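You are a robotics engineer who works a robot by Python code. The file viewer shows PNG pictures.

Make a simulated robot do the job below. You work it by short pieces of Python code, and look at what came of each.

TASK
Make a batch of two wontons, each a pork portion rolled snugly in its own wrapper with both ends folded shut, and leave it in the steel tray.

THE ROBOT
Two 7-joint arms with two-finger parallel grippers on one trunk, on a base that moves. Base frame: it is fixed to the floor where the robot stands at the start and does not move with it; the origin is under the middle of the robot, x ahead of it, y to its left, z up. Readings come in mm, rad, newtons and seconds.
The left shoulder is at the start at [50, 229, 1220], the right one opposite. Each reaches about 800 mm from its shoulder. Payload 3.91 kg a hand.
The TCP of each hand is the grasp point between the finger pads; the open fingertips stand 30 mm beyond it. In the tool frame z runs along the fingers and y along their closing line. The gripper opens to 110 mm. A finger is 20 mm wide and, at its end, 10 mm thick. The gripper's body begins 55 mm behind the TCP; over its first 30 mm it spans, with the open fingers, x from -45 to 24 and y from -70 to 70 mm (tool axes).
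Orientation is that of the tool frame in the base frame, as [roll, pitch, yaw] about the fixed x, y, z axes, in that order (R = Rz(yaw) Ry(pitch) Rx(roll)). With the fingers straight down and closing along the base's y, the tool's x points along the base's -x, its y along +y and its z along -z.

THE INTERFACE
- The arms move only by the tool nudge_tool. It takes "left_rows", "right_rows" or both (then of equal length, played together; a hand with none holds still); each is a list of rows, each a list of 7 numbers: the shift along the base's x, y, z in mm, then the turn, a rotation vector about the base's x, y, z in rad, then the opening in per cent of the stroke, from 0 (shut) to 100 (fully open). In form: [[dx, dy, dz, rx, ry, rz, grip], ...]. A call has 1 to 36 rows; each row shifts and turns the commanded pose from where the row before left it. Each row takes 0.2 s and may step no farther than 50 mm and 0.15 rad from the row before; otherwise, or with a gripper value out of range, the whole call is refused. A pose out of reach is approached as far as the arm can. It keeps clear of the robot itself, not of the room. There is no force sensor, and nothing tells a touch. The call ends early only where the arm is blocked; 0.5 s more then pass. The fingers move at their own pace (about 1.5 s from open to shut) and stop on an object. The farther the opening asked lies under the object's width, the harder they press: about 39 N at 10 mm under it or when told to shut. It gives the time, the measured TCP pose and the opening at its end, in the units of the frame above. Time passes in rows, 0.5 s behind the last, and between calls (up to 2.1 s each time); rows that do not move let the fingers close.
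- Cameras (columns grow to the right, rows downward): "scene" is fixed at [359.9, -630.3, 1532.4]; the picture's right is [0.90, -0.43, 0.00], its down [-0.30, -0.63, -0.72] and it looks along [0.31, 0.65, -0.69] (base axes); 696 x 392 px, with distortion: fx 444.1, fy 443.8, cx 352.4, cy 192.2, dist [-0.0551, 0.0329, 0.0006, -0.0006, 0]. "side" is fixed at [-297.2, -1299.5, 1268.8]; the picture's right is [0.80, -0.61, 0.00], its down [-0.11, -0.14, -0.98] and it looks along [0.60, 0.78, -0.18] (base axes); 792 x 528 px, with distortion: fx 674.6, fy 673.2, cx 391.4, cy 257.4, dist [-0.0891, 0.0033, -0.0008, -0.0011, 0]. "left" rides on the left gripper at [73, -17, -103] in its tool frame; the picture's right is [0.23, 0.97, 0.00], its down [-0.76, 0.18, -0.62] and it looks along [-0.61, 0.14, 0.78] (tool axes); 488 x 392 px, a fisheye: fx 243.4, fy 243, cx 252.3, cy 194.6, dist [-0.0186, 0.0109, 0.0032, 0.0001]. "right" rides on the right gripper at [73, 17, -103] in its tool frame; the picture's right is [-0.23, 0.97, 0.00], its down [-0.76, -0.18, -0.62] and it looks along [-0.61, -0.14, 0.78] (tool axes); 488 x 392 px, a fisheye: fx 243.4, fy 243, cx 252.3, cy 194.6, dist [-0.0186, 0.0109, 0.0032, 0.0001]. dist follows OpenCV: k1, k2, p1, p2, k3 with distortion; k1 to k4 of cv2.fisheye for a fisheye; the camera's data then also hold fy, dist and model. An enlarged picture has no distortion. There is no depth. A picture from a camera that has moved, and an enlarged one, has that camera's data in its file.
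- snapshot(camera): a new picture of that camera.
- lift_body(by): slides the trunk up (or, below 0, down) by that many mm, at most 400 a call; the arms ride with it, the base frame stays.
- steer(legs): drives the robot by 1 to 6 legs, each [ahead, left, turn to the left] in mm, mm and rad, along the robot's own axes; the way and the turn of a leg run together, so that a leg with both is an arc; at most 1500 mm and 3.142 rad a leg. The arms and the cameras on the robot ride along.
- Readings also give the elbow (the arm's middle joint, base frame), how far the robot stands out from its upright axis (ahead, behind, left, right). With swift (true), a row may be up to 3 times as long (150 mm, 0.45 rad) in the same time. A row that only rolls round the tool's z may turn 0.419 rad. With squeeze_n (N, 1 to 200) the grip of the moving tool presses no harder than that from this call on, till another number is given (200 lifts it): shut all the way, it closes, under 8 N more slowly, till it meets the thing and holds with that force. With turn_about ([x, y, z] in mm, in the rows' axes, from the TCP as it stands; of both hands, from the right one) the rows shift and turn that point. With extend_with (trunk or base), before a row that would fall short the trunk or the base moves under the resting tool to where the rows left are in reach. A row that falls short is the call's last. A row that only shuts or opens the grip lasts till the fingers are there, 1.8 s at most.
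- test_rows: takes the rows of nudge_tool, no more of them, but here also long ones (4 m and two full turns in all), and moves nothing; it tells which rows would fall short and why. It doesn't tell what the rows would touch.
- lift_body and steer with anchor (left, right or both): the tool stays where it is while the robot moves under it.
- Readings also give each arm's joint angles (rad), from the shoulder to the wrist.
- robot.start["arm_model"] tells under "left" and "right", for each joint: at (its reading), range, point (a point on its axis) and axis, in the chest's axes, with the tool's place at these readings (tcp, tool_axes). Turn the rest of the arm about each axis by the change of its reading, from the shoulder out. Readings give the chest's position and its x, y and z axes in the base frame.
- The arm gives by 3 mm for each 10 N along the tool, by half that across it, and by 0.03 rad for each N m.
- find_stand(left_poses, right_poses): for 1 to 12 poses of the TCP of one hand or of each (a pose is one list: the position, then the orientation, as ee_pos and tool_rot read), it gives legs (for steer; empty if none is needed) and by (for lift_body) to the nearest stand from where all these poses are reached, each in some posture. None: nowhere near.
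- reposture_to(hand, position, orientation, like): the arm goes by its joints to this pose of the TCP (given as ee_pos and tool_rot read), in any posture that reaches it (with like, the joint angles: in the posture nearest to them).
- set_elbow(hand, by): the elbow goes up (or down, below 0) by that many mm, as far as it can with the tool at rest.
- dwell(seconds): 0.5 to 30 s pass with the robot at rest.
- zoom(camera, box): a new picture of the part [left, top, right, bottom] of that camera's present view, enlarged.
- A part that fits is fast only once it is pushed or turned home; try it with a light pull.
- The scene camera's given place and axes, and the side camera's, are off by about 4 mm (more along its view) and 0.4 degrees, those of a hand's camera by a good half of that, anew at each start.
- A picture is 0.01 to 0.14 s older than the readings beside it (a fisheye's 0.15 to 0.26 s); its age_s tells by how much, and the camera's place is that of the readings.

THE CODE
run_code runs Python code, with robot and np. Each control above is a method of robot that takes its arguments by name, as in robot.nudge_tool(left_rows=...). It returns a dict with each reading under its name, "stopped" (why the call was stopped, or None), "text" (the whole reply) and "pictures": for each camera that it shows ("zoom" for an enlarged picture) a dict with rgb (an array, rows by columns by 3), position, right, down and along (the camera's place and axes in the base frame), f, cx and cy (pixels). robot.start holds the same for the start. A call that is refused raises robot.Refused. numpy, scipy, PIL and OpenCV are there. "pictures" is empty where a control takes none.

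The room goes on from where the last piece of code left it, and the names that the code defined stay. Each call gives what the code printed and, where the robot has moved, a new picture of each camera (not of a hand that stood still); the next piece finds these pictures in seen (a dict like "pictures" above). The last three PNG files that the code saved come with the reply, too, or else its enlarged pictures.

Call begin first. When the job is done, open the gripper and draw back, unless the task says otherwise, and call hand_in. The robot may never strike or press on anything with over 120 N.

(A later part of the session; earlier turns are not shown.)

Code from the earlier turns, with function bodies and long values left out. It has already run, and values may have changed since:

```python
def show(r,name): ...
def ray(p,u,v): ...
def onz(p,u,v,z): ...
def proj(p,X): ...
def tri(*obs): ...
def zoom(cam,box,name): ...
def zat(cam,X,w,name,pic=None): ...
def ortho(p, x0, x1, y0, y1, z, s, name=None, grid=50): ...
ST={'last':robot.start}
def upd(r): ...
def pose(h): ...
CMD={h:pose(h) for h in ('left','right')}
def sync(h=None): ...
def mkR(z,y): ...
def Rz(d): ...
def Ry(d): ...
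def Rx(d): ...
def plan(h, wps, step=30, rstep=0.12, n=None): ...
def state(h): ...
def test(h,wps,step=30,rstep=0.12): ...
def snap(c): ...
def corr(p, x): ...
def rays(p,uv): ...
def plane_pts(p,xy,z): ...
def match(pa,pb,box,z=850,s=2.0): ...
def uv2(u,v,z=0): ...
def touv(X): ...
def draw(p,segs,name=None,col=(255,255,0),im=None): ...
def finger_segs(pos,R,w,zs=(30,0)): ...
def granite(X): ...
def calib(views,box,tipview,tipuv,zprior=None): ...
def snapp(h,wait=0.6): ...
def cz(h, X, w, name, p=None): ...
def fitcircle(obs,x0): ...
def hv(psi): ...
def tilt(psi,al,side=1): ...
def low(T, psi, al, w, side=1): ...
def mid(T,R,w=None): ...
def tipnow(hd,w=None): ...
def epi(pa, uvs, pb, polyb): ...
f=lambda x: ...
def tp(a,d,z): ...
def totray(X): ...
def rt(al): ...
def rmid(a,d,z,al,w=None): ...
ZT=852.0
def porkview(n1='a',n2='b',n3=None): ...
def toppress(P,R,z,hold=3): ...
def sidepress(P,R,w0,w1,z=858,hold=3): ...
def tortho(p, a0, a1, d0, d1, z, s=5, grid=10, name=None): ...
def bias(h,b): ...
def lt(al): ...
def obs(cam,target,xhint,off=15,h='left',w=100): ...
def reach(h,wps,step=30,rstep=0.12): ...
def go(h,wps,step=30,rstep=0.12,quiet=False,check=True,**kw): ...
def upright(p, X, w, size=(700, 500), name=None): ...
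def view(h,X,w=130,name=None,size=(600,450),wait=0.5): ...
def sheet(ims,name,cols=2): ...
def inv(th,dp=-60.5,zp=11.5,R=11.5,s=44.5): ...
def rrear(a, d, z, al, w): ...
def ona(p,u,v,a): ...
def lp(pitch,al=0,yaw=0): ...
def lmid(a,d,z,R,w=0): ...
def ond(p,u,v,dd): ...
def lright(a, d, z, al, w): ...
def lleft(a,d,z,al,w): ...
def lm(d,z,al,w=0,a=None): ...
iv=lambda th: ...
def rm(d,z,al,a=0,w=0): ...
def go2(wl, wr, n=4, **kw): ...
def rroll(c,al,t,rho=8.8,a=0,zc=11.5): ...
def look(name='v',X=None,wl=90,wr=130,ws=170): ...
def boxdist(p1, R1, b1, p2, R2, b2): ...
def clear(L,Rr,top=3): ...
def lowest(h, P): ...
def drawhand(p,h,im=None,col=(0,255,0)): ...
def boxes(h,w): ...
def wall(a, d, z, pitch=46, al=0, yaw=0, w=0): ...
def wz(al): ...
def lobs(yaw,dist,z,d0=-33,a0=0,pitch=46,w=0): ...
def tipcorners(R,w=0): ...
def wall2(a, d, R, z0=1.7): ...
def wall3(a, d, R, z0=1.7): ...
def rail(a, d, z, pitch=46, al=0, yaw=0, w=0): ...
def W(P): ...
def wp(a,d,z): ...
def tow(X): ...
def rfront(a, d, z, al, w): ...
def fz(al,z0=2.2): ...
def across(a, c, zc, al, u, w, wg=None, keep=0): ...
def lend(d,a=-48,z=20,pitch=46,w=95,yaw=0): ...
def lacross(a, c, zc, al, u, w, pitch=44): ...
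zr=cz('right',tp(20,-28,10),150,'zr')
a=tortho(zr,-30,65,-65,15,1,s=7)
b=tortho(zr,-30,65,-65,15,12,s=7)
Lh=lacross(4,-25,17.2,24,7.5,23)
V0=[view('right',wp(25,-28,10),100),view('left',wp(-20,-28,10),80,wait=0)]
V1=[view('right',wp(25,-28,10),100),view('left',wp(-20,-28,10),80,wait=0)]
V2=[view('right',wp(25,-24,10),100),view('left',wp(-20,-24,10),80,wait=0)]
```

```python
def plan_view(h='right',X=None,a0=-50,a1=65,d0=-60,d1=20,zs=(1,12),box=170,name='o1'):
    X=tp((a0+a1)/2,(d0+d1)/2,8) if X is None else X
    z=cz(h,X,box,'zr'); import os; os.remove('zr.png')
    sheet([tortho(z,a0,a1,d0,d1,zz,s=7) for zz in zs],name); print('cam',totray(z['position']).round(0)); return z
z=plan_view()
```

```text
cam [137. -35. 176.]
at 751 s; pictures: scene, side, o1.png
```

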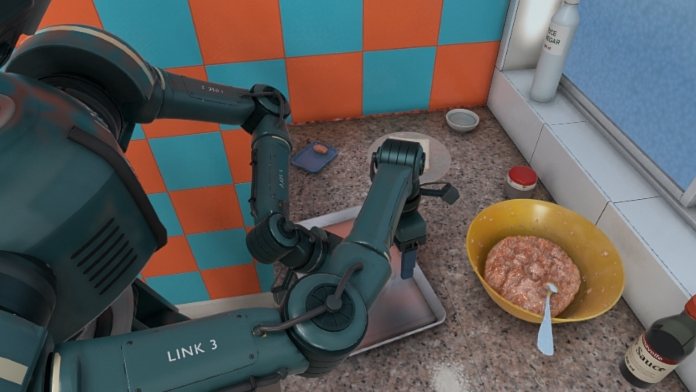

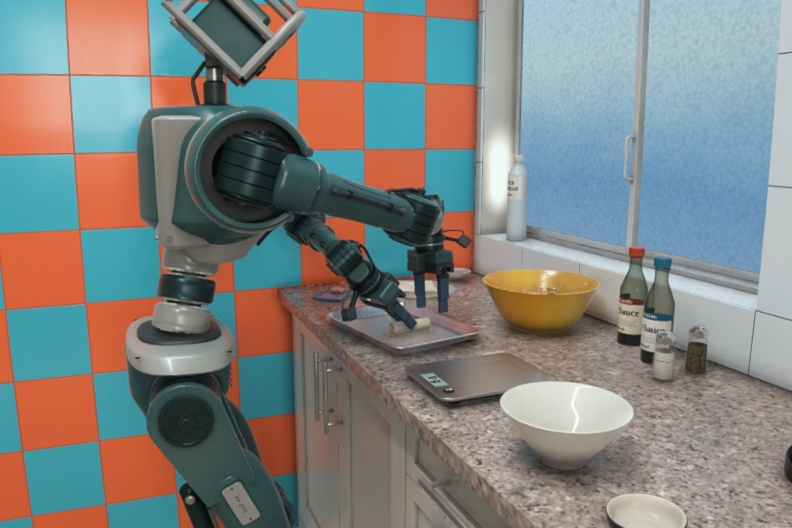

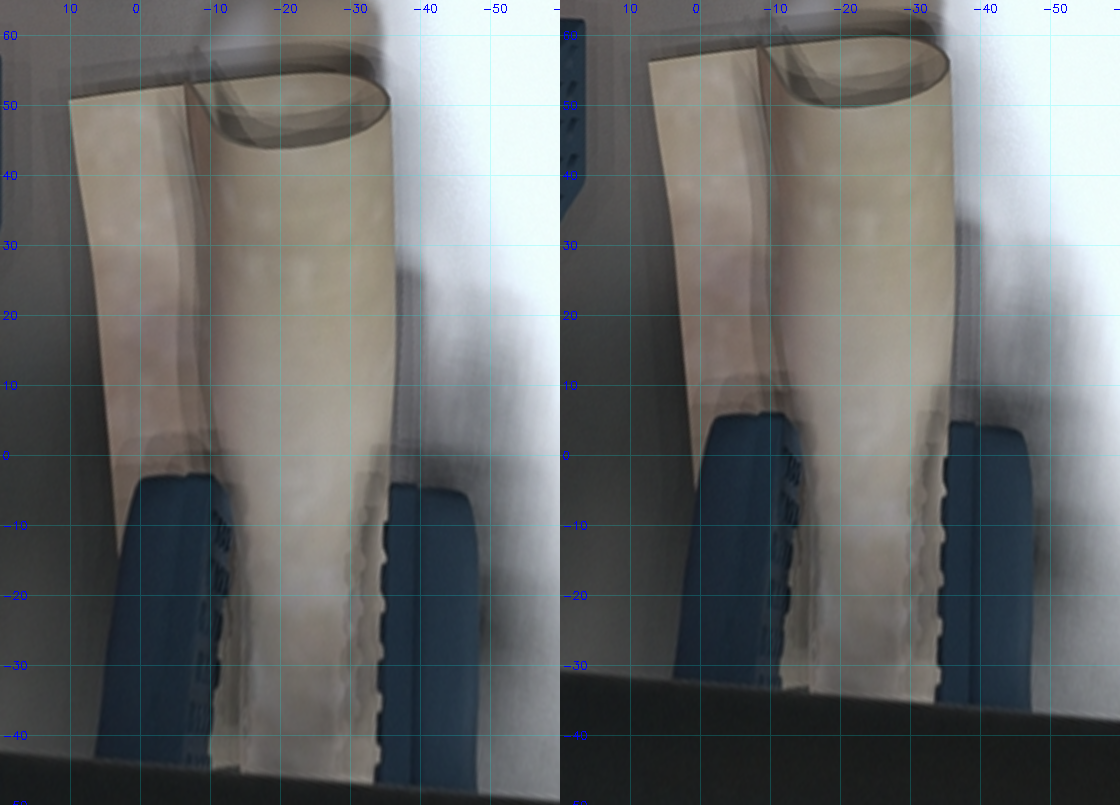

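```python
go('right',[rfront(41,-1,34,-5,42)],step=10,quiet=True)
go('right',[rfront(40,-1,fz(-5),-5,42)],step=5,quiet=True)
go('right',[rfront(40,-7,fz(-5),-5,32),rfront(40,-13,fz(-8),-8,25),rfront(40,-19,fz(-22),-22,17)],step=0.6,rstep=0.025,quiet=True)
V0=[view('right',wp(35,-22,10),100),view('left',wp(-20,-22,10),80,wait=0)]
go('left',[lacross(4,-24.5,12.5,4,4,38)],step=0.1,quiet=True)
go('left',[lacross(2,-24.5,42,0,4,38)],step=5,quiet=True)
V1=[view('right',wp(25,-22,10),100),view('left',wp(-10,-22,10),90,wait=0)]
V2=[view('side',wp(0,-22,10),160,wait=0),view('scene',wp(0,-22,10),160,wait=0)]
sheet(V0+V1+V2,'v1')
```

```text
at 762 s; pictures: scene, right, left, side, v1.png
```

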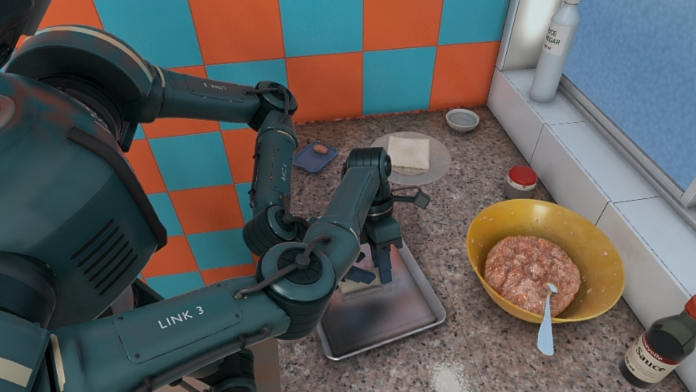

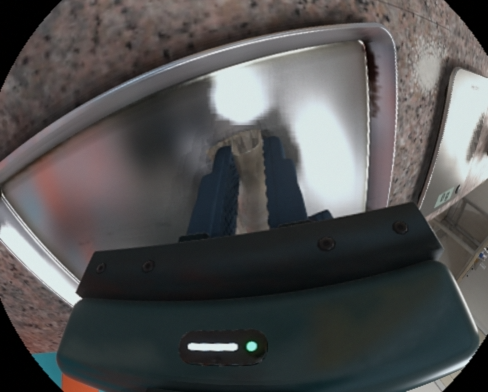

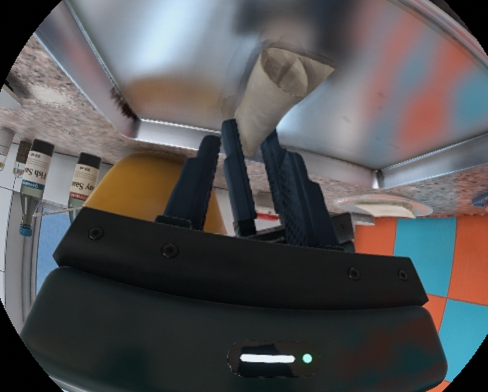

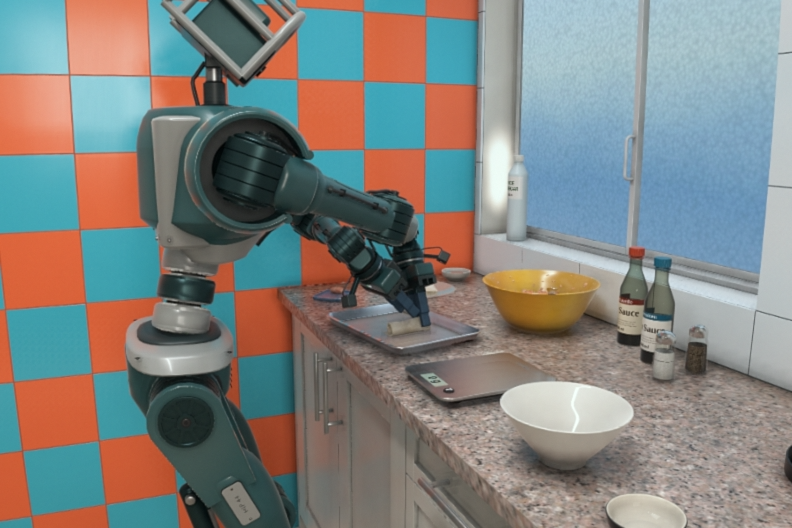

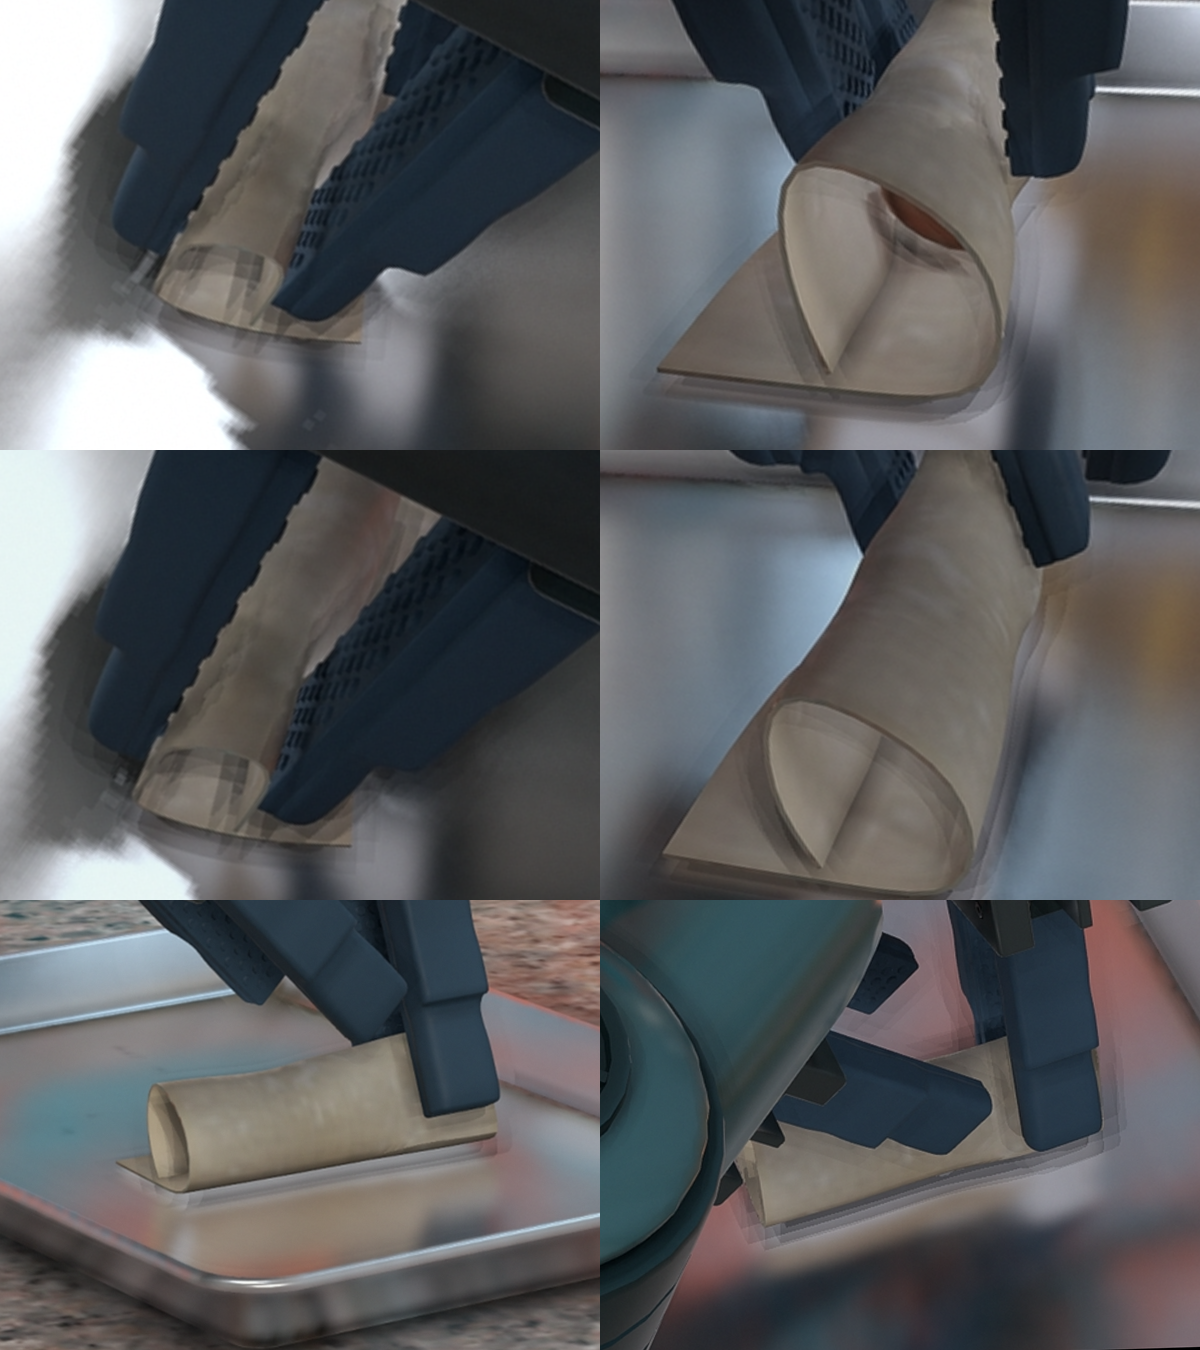

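```python
go('left',[rail(3,-20,38,44,0,0,0)],step=2,quiet=True); upd(robot.dwell(seconds=0.6))
go('left',[rail(3,-20,26,44)],step=2,quiet=True)
V0=[view('right',wp(30,-22,10),100),view('left',wp(-15,-22,10),90,wait=0)]
go('right',[rfront(40,-18.5,fz(-22)+1,-22,28)],step=0.12,quiet=True)
V1=[view('right',wp(30,-22,10),100),view('left',wp(-15,-22,10),90,wait=0)]
go('left',[rail(3,-19,21,44)],step=0.7,quiet=True)
V2=[view('right',wp(30,-22,10),100),view('left',wp(-15,-22,10),90,wait=0)]
sheet(V0+V1+V2,'v1')
```

```text
at 778 s; pictures: scene, right, left, side, v1.png
```

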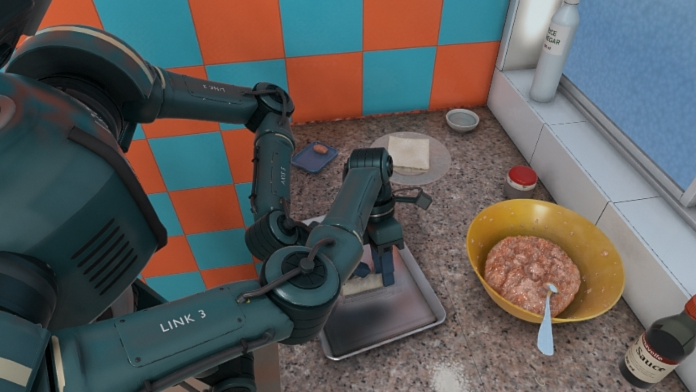

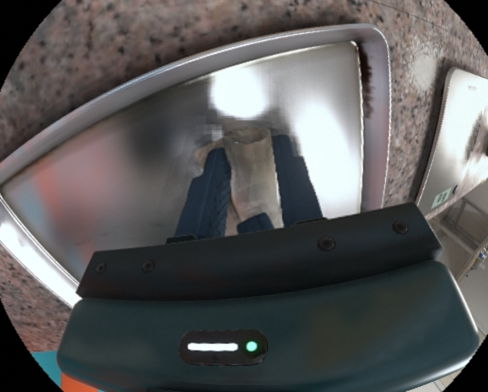

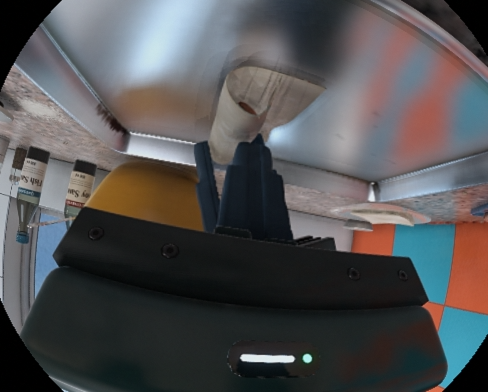

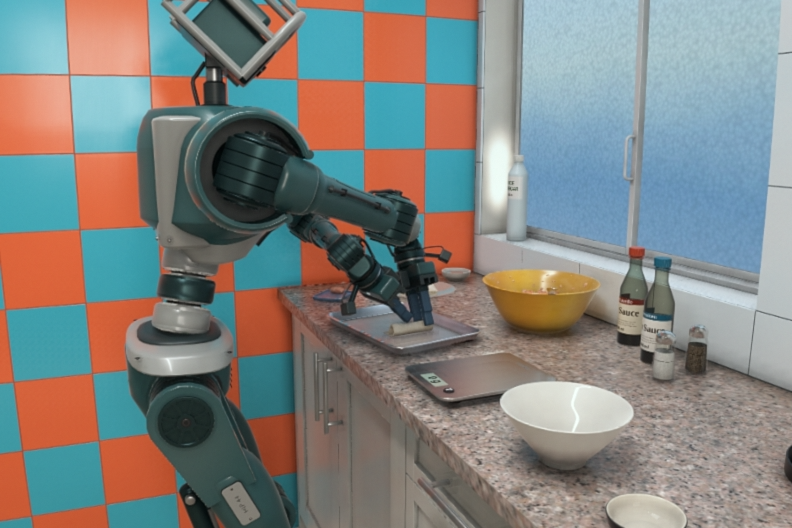

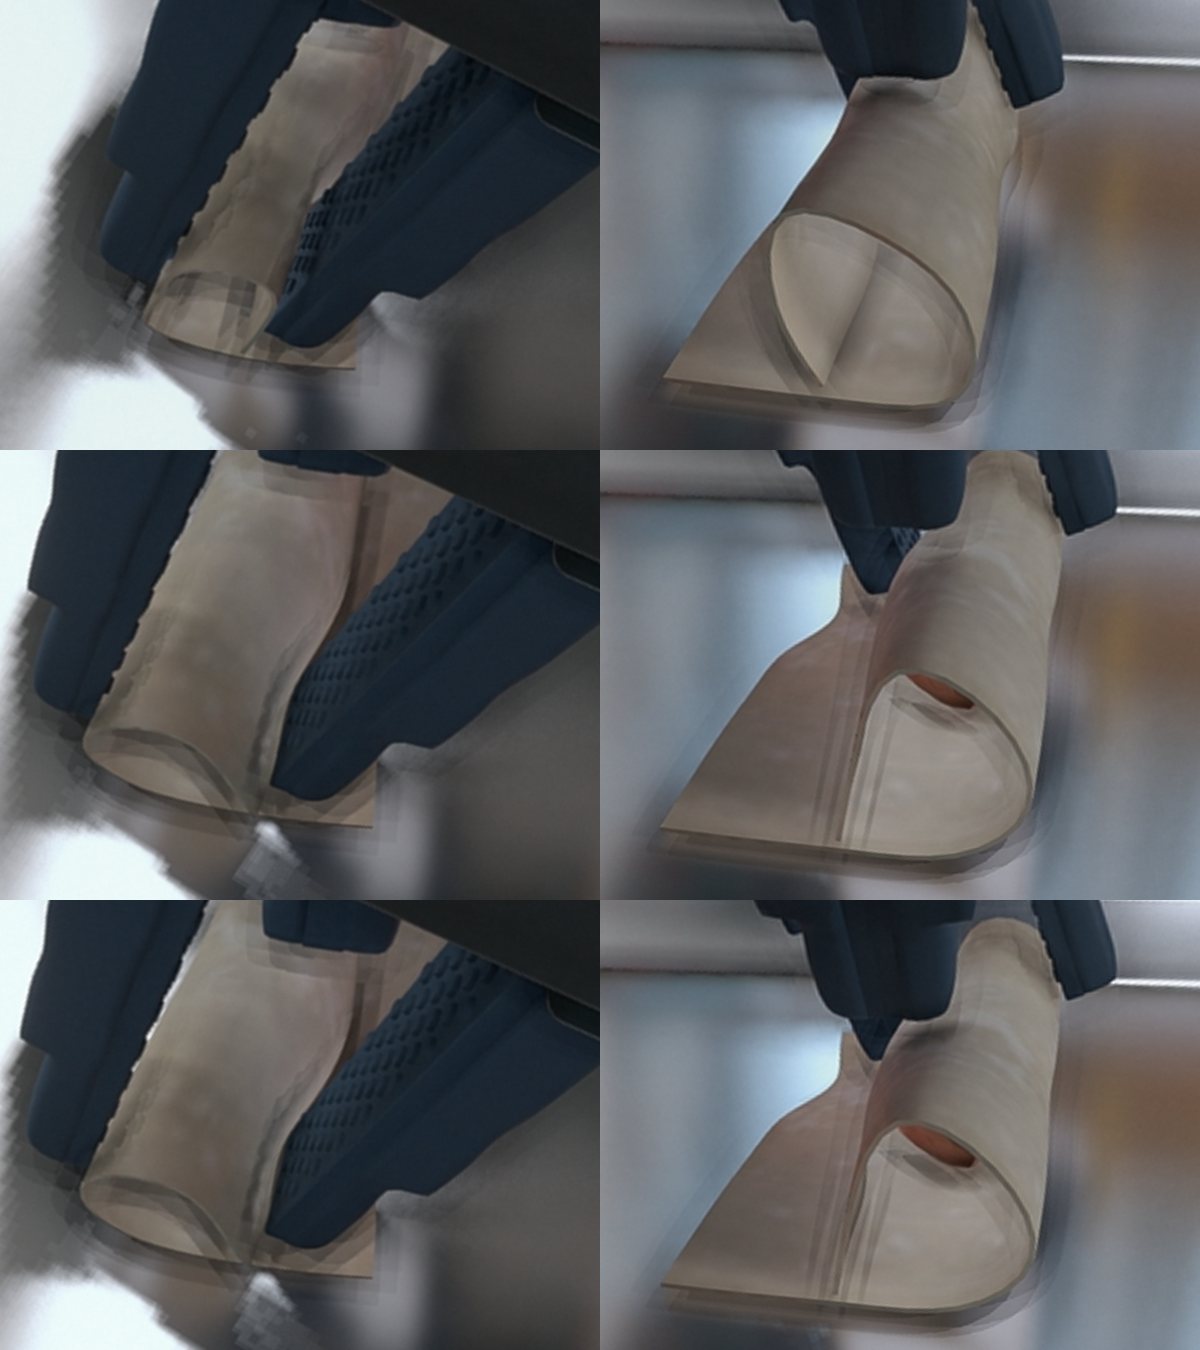

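```python
go('left',[rail(3,-20,25,44),rail(3,-32,25,44),rail(3,-32,18.3,44)],step=2,quiet=True)
V0=[view('right',wp(30,-22,10),100),view('left',wp(-15,-22,10),90,wait=0)]
go2([rail(3,-23,18.3,44)],[rfront(40,-17.5,fz(-22)+1,-22,23)],n=10)
V1=[view('right',wp(30,-22,10),100),view('left',wp(-15,-22,10),90,wait=0)]
go2([rail(3,-15,18.3,44)],[rfront(40,-14,fz(-22)+1,-22,23)],n=10)
V2=[view('right',wp(30,-22,10),100),view('left',wp(-15,-22,10),90,wait=0)]
sheet(V0+V1+V2,'v1')
```

```text
L [  7.432 -24.774  26.417] R [ 38.823 -31.398  10.958]
L [  7.494 -16.644  25.917] R [ 39.529 -31.443  10.558]
at 788 s; pictures: scene, right, left, side, v1.png
```

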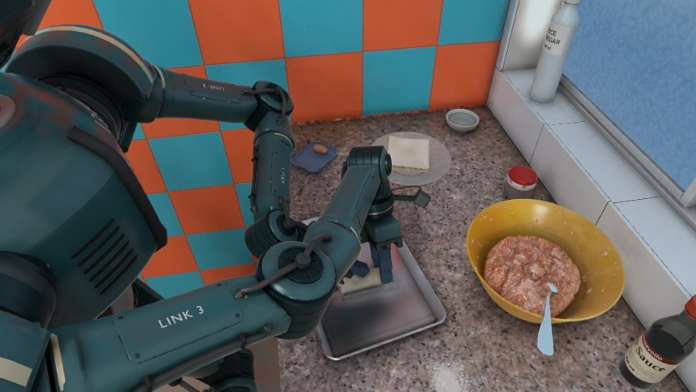

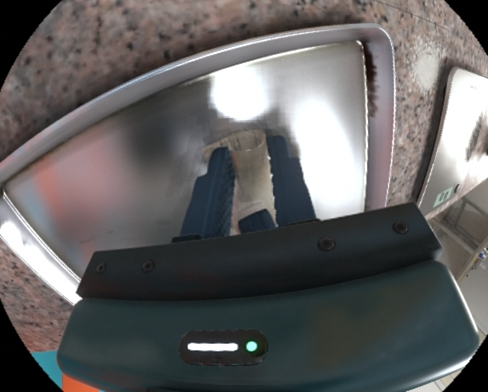

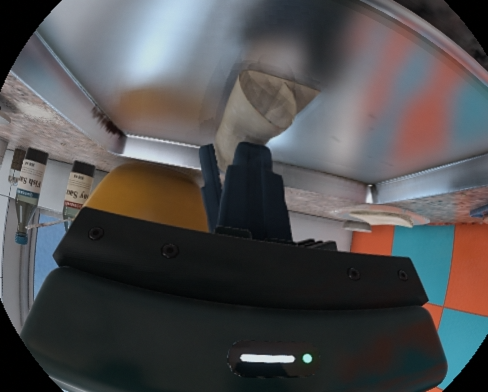

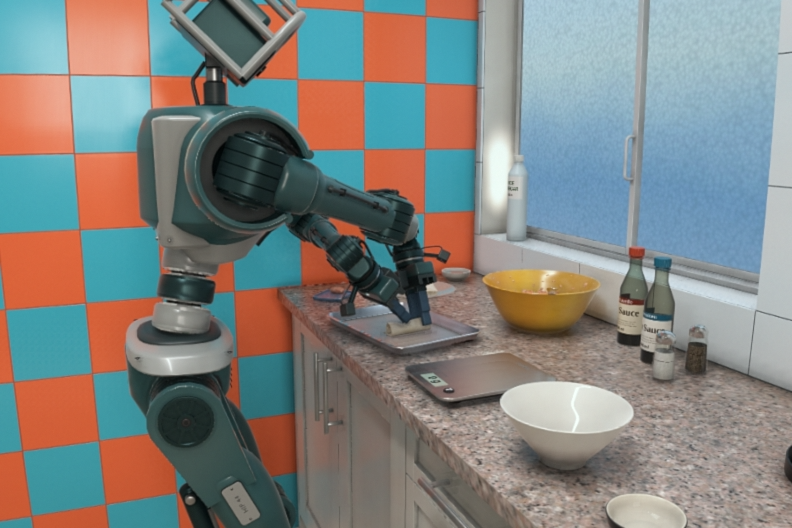

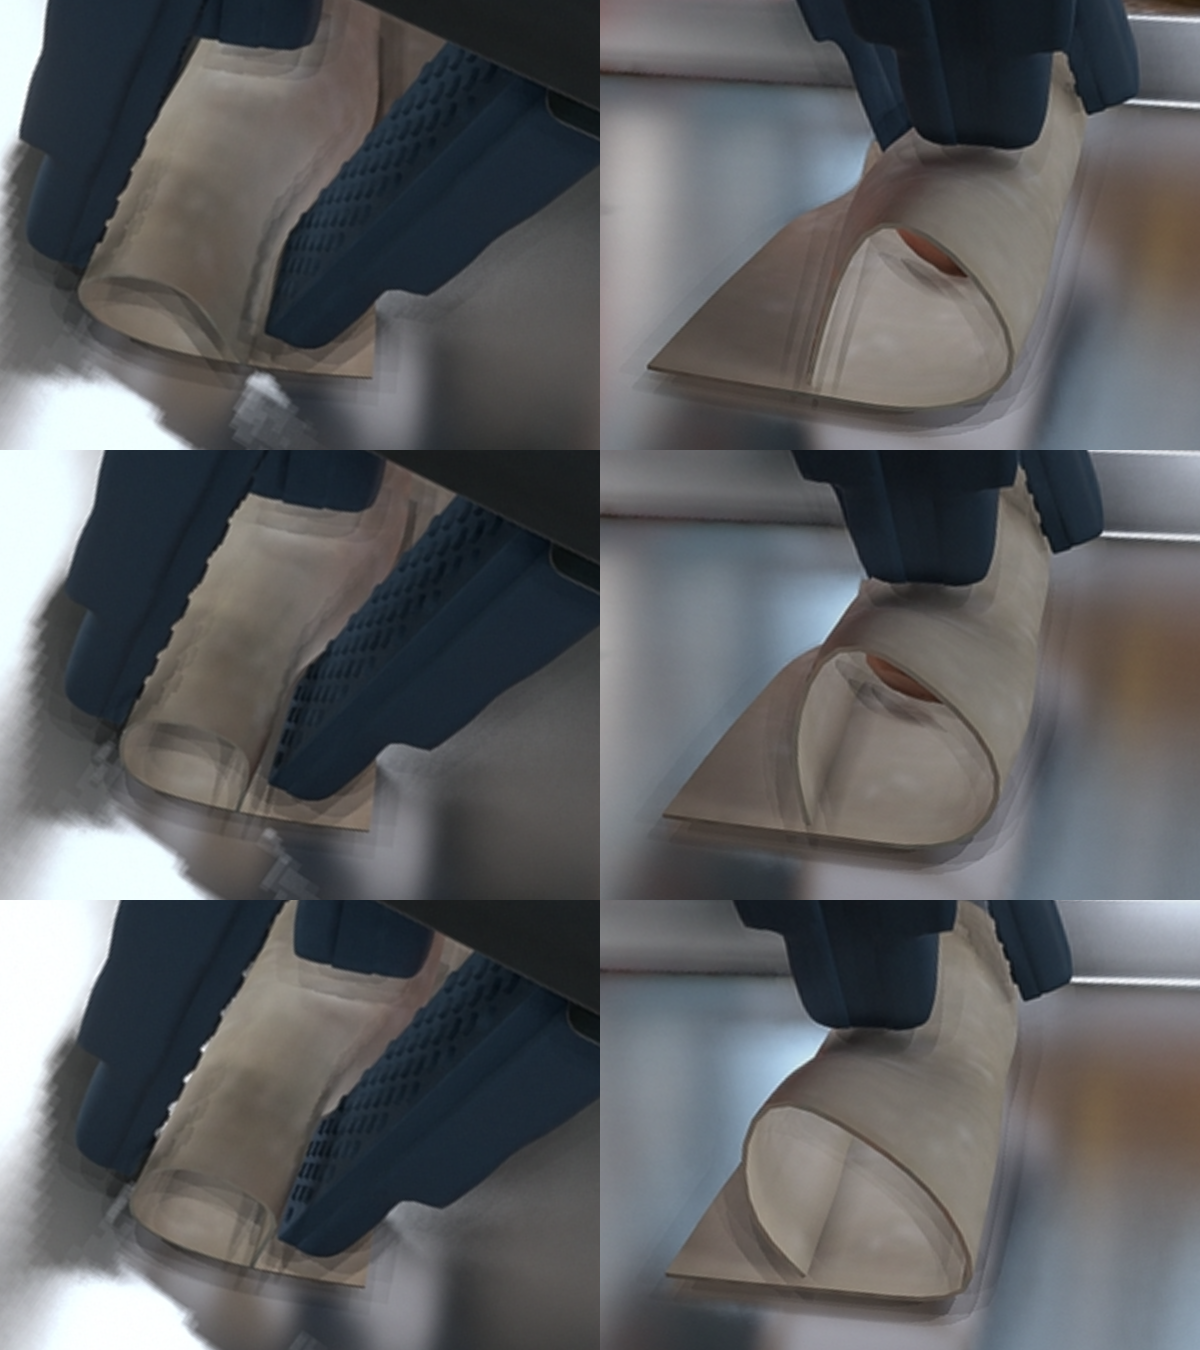

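```python
print(ST['last']['text'])
for h in CMD:
    p,R=pose(h); print(h,'err',(p-CMD[h][0]).round(1),'rerr',(R*CMD[h][1].inv()).as_rotvec().round(3),[totray(t).round(1) for t in tipnow(h)])
print(clear(CMD['left']+(0,),CMD['right']+(23,)))
v=view('side',tp(-20,-20,90),380,size=(900,650),wait=0); v2=view('scene',tp(-20,-20,60),380,size=(900,650),wait=0); sheet([v,v2],'h1')
```

```text
t: 787.6
left_ee_pos: [563.6, -203.6, 899.7]
left_tool_rot: [-3.135, 0.763, 3.07]
left_gripper_width: 0.0
left_joint angles: [0.99, 0.539, -1.665, 2.121, 0.199, -1.703, 1.806]
left_elbow: [516.8, 92.1, 1067.7]
right_ee_pos: [615.7, -211.4, 890.4]
right_tool_rot: [2.76, -0.006, -0.083]
right_gripper_width: 23.4
right_joint angles: [1.22, -0.41, -1.614, 0.717, -2.08, 1.707, 0.965]
right_elbow: [419.7, -355.9, 1126.3]
trunk travel left (down, up): [-441.0, 62.0]
robot x, y, heading: [147.3, -186.9, -0.286]
stands out: [552.0, 295.0, 430.0, 296.0]
chest position: [143.9, -185.5, 1221.4]
chest axes: [[0.9605, -0.2785, 0.0], [0.2785, 0.9605, 0.0], [0.0, 0.0, 1.0]]
left err [-2.3 -1.5  1.2] rerr [-0.004  0.005  0.002] [array([  7.6, -16.7,  26. ]), array([  7.6, -16.7,  26. ])]
right err [-1.1 -6.9 -0.7] rerr [ 0.002 -0.006 -0.004] [array([ 39.6, -20.7,   6.2]), array([ 39.5, -42.4,  14.9])]
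[(10.8, 'box', 'box'), (12.3, 'tipA', 'fB'), (12.3, 'tipB', 'fA')]
at 788 s; pictures: h1.png
```

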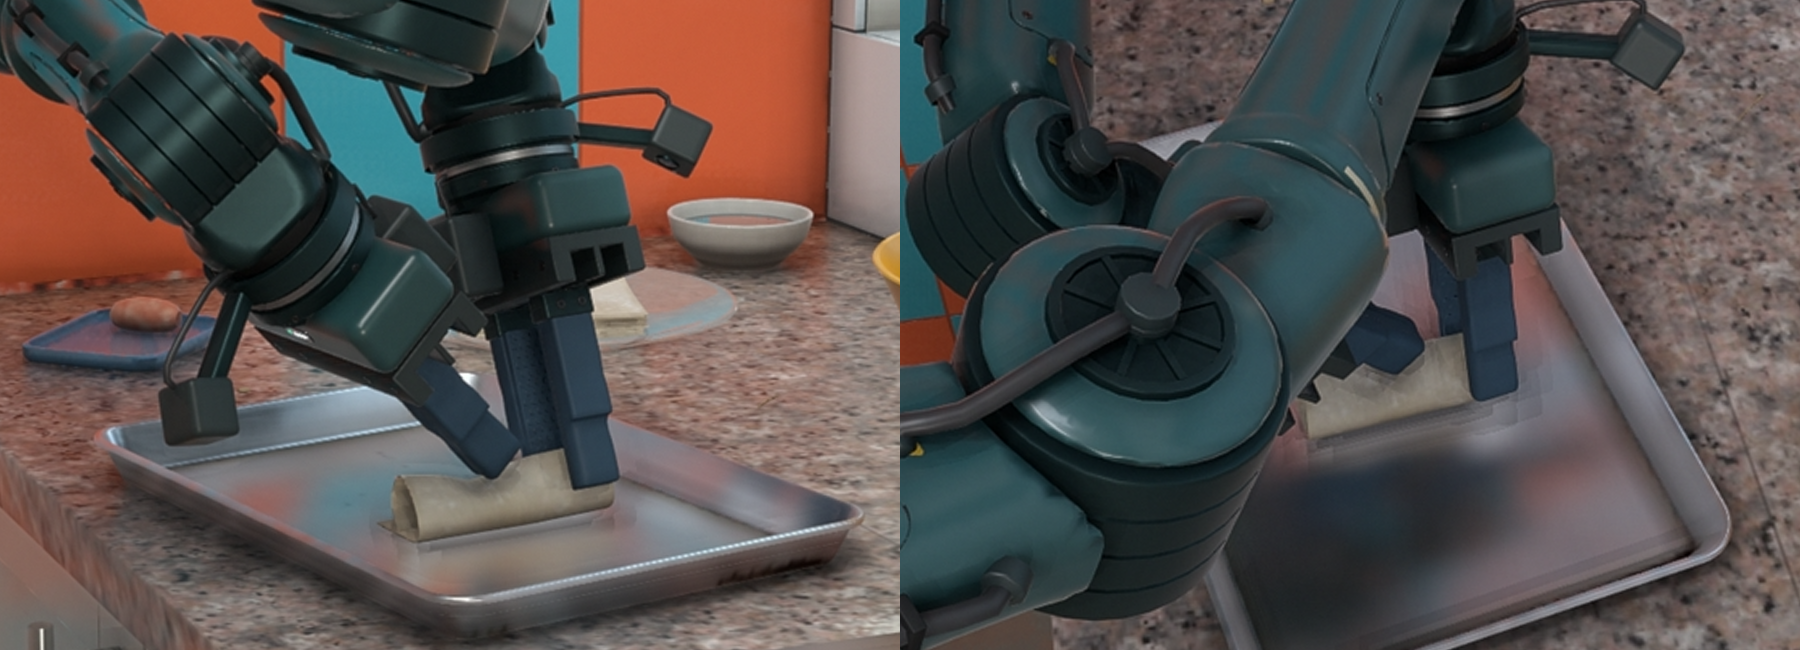

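```python
print(robot.start['arm_model']['right']['joints'] if 'joints' in robot.start['arm_model']['right'] else robot.start['arm_model']['right'])
go('right',[rfront(40,-17,fz(-14)+1,-14,23)],step=1,rstep=0.03)
print([totray(t).round(1) for t in tipnow('right')])
V=look('v0',tp(5,-20,8),wl=100)
```

```text
{'at': [1.63136, 0.83444, -1.09729, 2.03209, -1.28317, 2.00992, -1.86942], 'range': [[-1.15192, 2.96706], [-0.40143, 2.56563], [-2.56563, 2.56563], [0.03491, 2.51327], [-2.86234, 2.86234], [-2.00713, 2.00713], [-3.00197, 3.00197]], 'point': [[50.0, -164.6, 0.0], [50.0, -229.0, 0.0], [112.3, -297.9, 3.8], [270.4, -446.7, 22.5], [313.6, -371.7, 68.5], [367.9, -195.2, 155.2], [367.9, -195.2, 100.2]], 'axis': [[0.0, -1.0, 0.0], [0.0605, 0.0, -0.9982], [0.6703, -0.741, 0.0406], [-0.3911, -0.3063, 0.8679], [0.2664, 0.865, 0.4253], [-0.9557, 0.2943, 0.0], [0.0, 0.0001, -1.0]], 'slides': [False, False, False, False, False, False, False], 'tcp': [367.9, -195.2, -34.8], 'tool_axes': [[-1.0, 0.0, 0.0], [0.0, 1.0, 0.0001], [0.0, 0.0001, -1.0]]}
right pos [ 613.9 -216.8  889.1] err [-2.337 -4.825 -0.41 ] rerr [ 0.004 -0.008 -0.004] w 23.4 q [ 1.21 -0.27 -1.55  0.91 -2.05  1.65  1.  ] elb [420.7, -397.8, 1116.4]
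[array([ 38.3, -21.6,   5.2]), array([ 38.2, -44.4,  10.7])]
at 790 s; pictures: scene, right, side, v0.png
```

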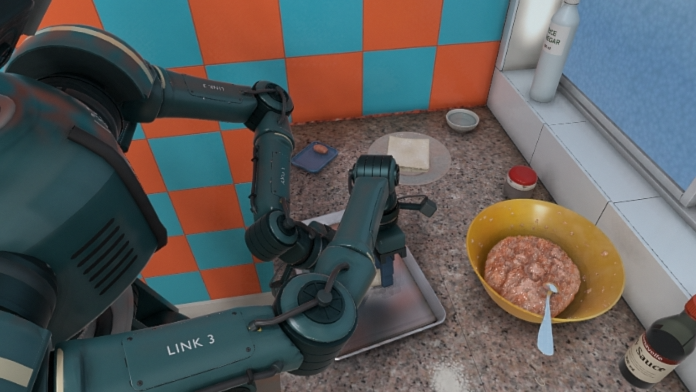

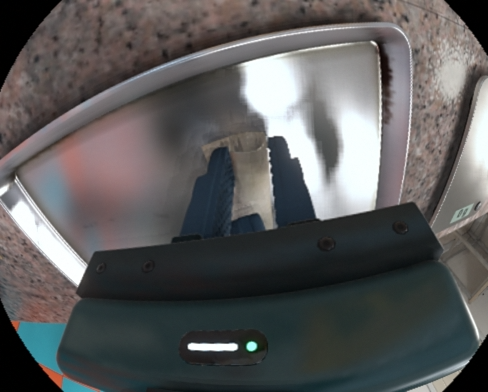

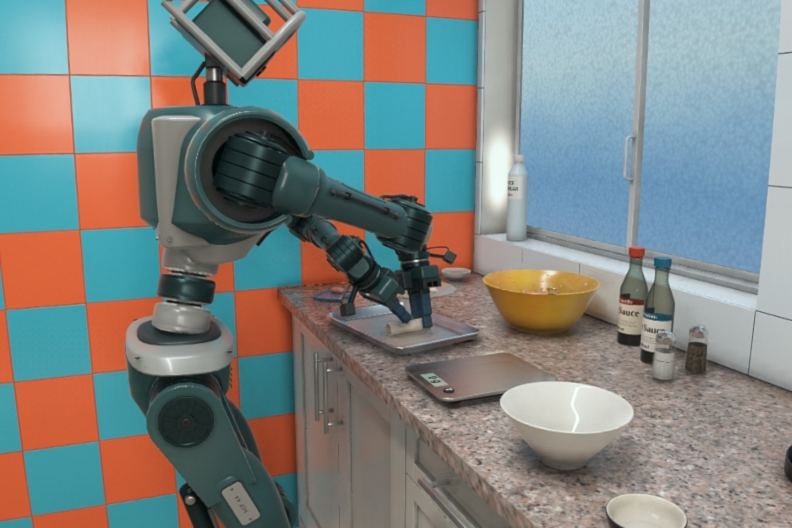

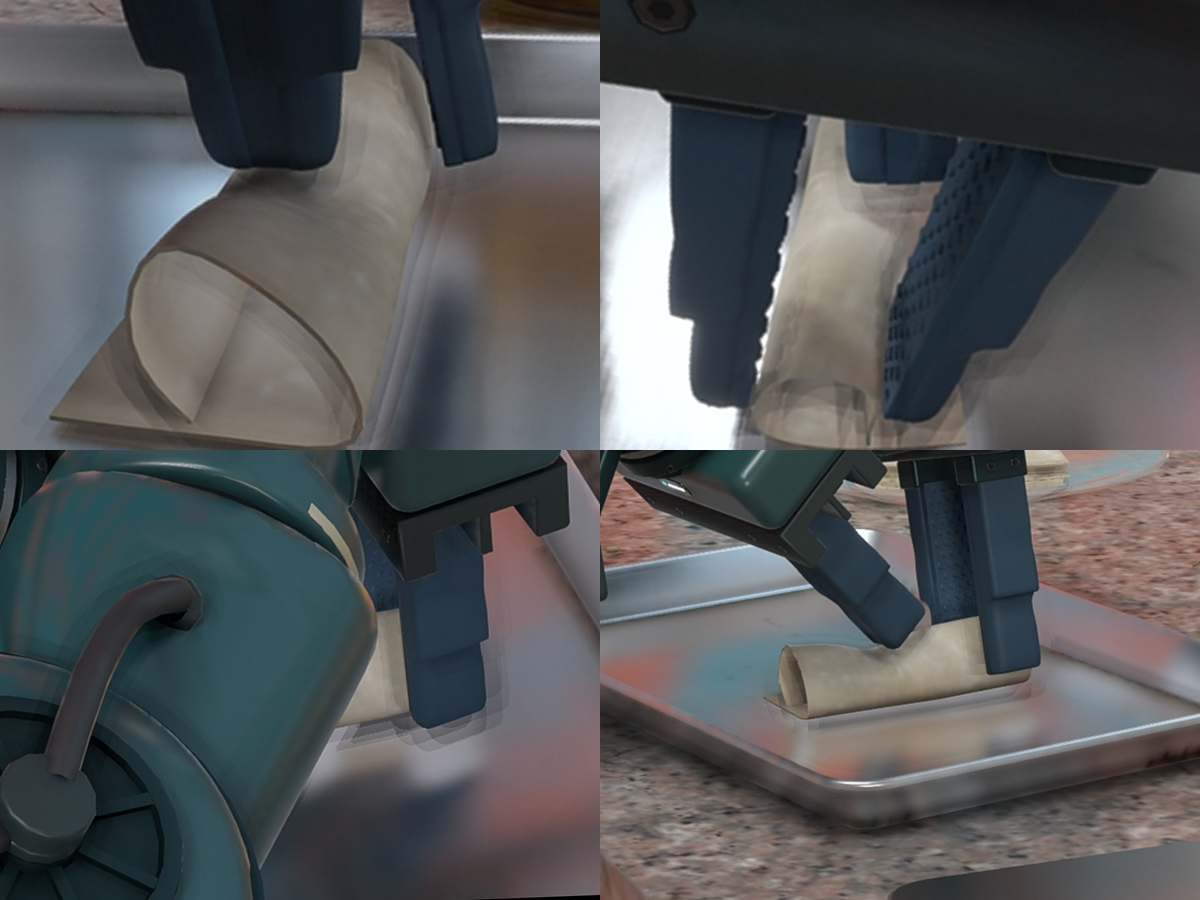

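```python
bias('right',[-1.9,-4.2,0]); bias('left',[-2.5,-1.4,1.1])
pts=[(52,415),(195,420),(150,375),(130,320),(140,270),(165,252),(200,258),(260,295),(320,350),(355,400),(358,432),(335,445),(200,435)]
for a in (-45,):
    P=np.array([ona(V[0],u,v,a) for u,v in pts]); print(P.round(1)[:,1:].tolist())
    print('ring',np.linalg.norm(np.diff(P[1:],axis=0),axis=1).sum(),'tail',np.linalg.norm(P[-1]-P[0]))
print(totray(onz(V[0],52,415,ZT+1)),totray(onz(V[0],335,445,ZT+1.2)))
```

```text
[[5.9, 3.7], [-11.7, 4.1], [-6.6, 10.2], [-4.8, 17.5], [-6.4, 23.9], [-9.4, 26.3], [-13.3, 25.7], [-19.9, 21.4], [-26.6, 14.6], [-30.8, 8.1], [-31.2, 3.6], [-28.6, 1.5], [-12.2, 1.9]]
ring 79.23069558726687 tail 18.212281770589552
[-41.28    7.451   1.   ] [-44.547 -28.534   1.2  ]
at 790 s; pictures: none, as the robot has not moved
```

```python
def lfront(a,d,z,al,w,pitch=44,yaw=0):
    # left hand: front (left) finger's lowest pad corner at (a,d,z)
    R=lp(pitch,al,yaw); return (tp(a,d,z)-R.apply([9.5,w/2,30]),R,w)
def lz(al,z0=2.2): return z0+10*np.sin(np.radians(max(al,0)))
Rh=CMD['right']+(23,)
for P in [lfront(2,-3,lz(18),18,44),lfront(2,-13,lz(18),18,22)]: print(clear(P,Rh,2),[(n,x) for n,x in lowest('left',P) if n in('tipA','tipB','body','cam')])
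go('left',[rail(0,-17,36,44)],step=3,quiet=True)
V0=[view('right',wp(30,-22,10),100),view('left',wp(-15,-22,10),90,wait=0)]
go('left',[lfront(1,0,32,18,44)],step=3,rstep=0.05,quiet=True)
go('left',[lfront(1,-2,lz(18),18,44)],step=4,quiet=True)
V1=[view('right',wp(30,-22,10),100),view('left',wp(-15,-22,10),90,wait=0)]
sheet(V0+V1,'v1'); state('left')
```

```text
[(10.3, 'box', 'box'), (11.8, 'tipA', 'fB')] [('tipA', [2.0, 6.5, 2.2]), ('tipB', [2.0, -44.8, 18.9]), ('body', [-68.2, 42.1, 43.6]), ('cam', [-146.3, -14.1, 45.5])]
[(10.3, 'box', 'box'), (11.8, 'tipB', 'fA')] [('tipA', [2.0, -3.5, 2.2]), ('tipB', [2.0, -33.9, 12.1]), ('body', [-68.2, 42.5, 40.2]), ('cam', [-146.3, -13.7, 42.1])]
left pos [ 565.2 -200.1  891.3] err [1.281 1.051 0.411] rerr [0.    0.004 0.002] w 44.0 q [ 0.88  0.7  -1.62  2.18  0.04 -1.4   1.97] elb [494.5, 144.3, 1061.0]
at 796 s; pictures: scene, left, side, v1.png
```

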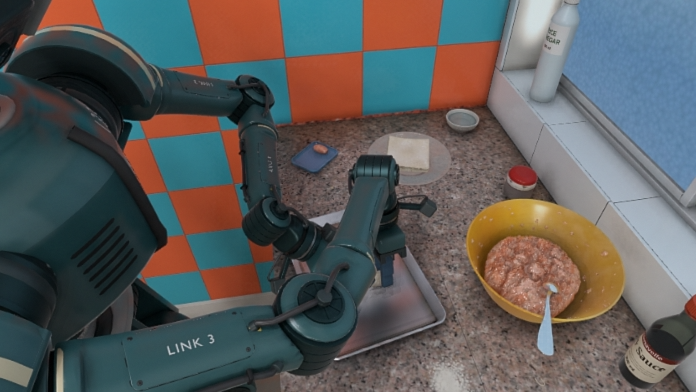

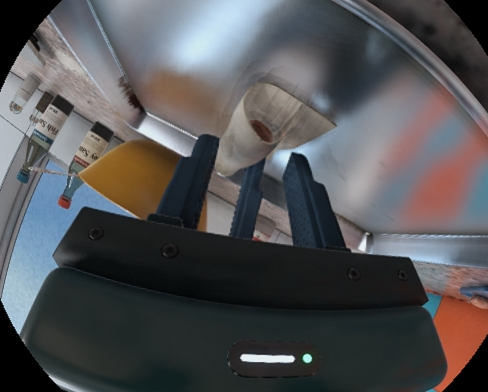

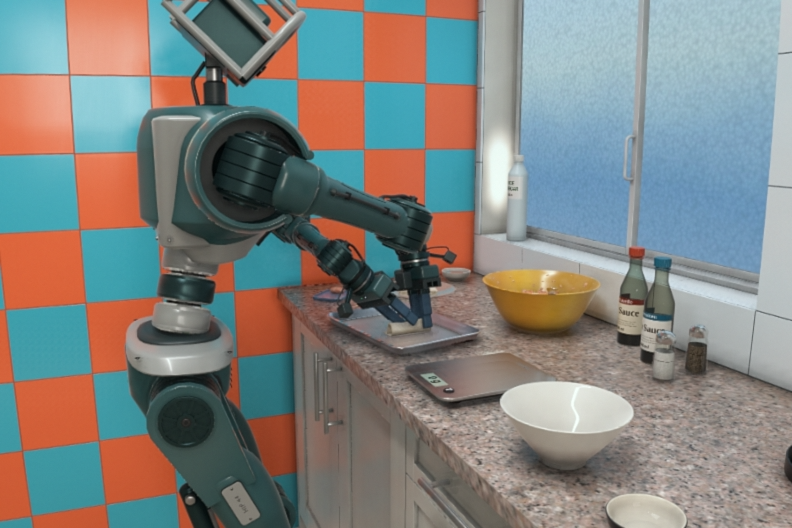

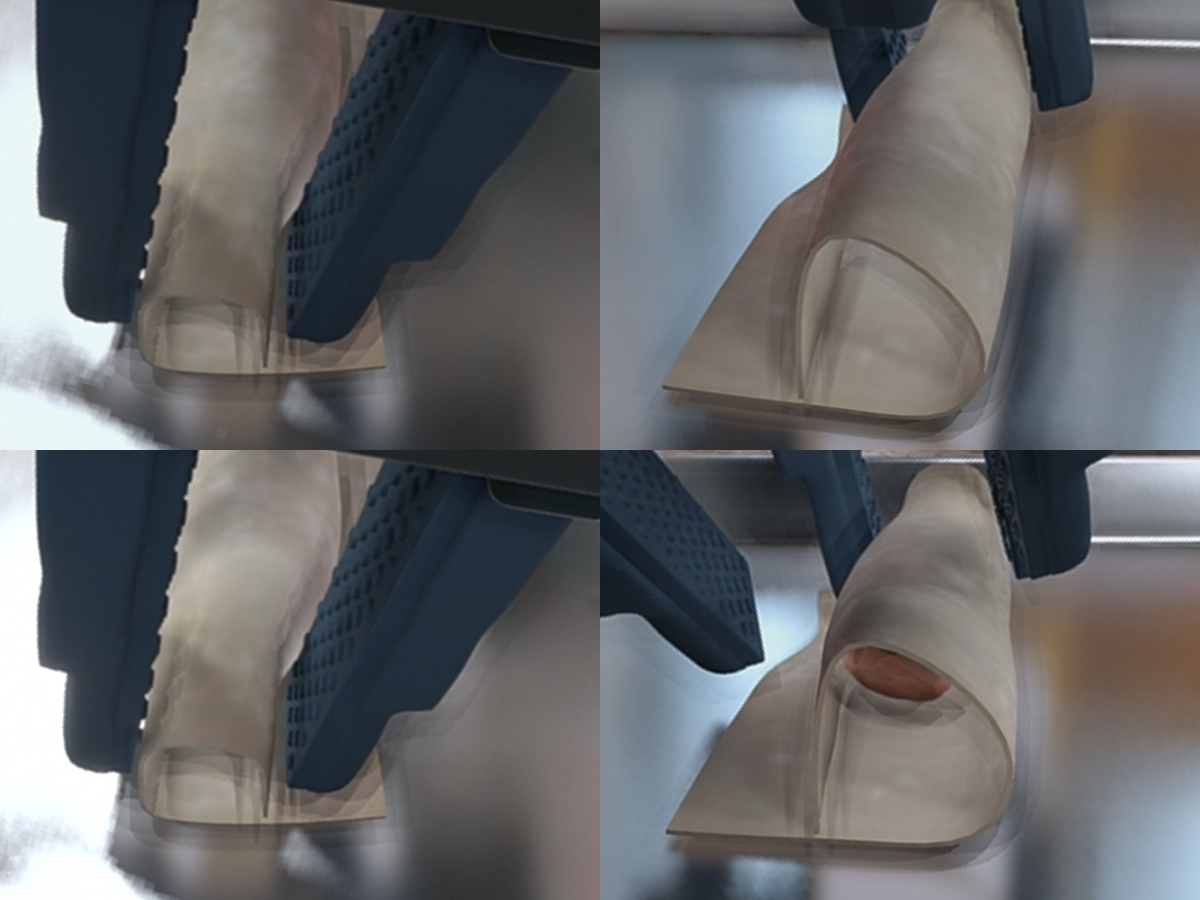

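```python
for d,w in [(-6,36),(-9.5,30),(-12.5,26),(-15,22)]: go('left',[lfront(1,d,lz(18),18,w)],step=1.5,quiet=True)
V0=[view('right',wp(30,-22,10),100),view('left',wp(-15,-22,10),90,wait=0)]
go('right',[rfront(40,-17,fz(-14)+3,-14,23)],step=2,quiet=True)
go('right',[rfront(38,-15,fz(-10)+3,-10,46)],step=0.5,quiet=True)
go('right',[rfront(38,-16.5,fz(-10)-2.6,-10,46)],step=1.5)
print([totray(t).round(1) for t in tipnow('right')])
V1=[view('right',wp(30,-22,10),100),view('left',wp(-15,-22,10),90,wait=0)]
go('left',[lfront(1,-22,lz(18)+0.5,18,22)],step=0.8,quiet=True)
V2=[view('right',wp(30,-22,10),100),view('left',wp(-15,-22,10),90,wait=0)]
sheet(V0+V1+V2,'v1'); state('left')
```

```text
right pos [ 613.3 -225.   888.3] err [ 0.08  -0.182  1.425] rerr [ 0.009 -0.005 -0.001] w 46.1 q [ 1.19 -0.2  -1.5   0.99 -2.06  1.62  0.99] elb [418.2, -416.9, 1107.6]
[array([ 38.3, -16.3,   2.9]), array([ 38.2, -61.8,  10.5])]
left pos [ 564.3 -211.1  889.2] err [ 1.13 -0.44  1.21] rerr [-0.002  0.002 -0.002] w 22.1 q [ 0.89  0.66 -1.63  2.16  0.04 -1.42  1.98] elb [494.3, 134.1, 1059.5]
at 814 s; pictures: scene, right, left, side, v1.png
```

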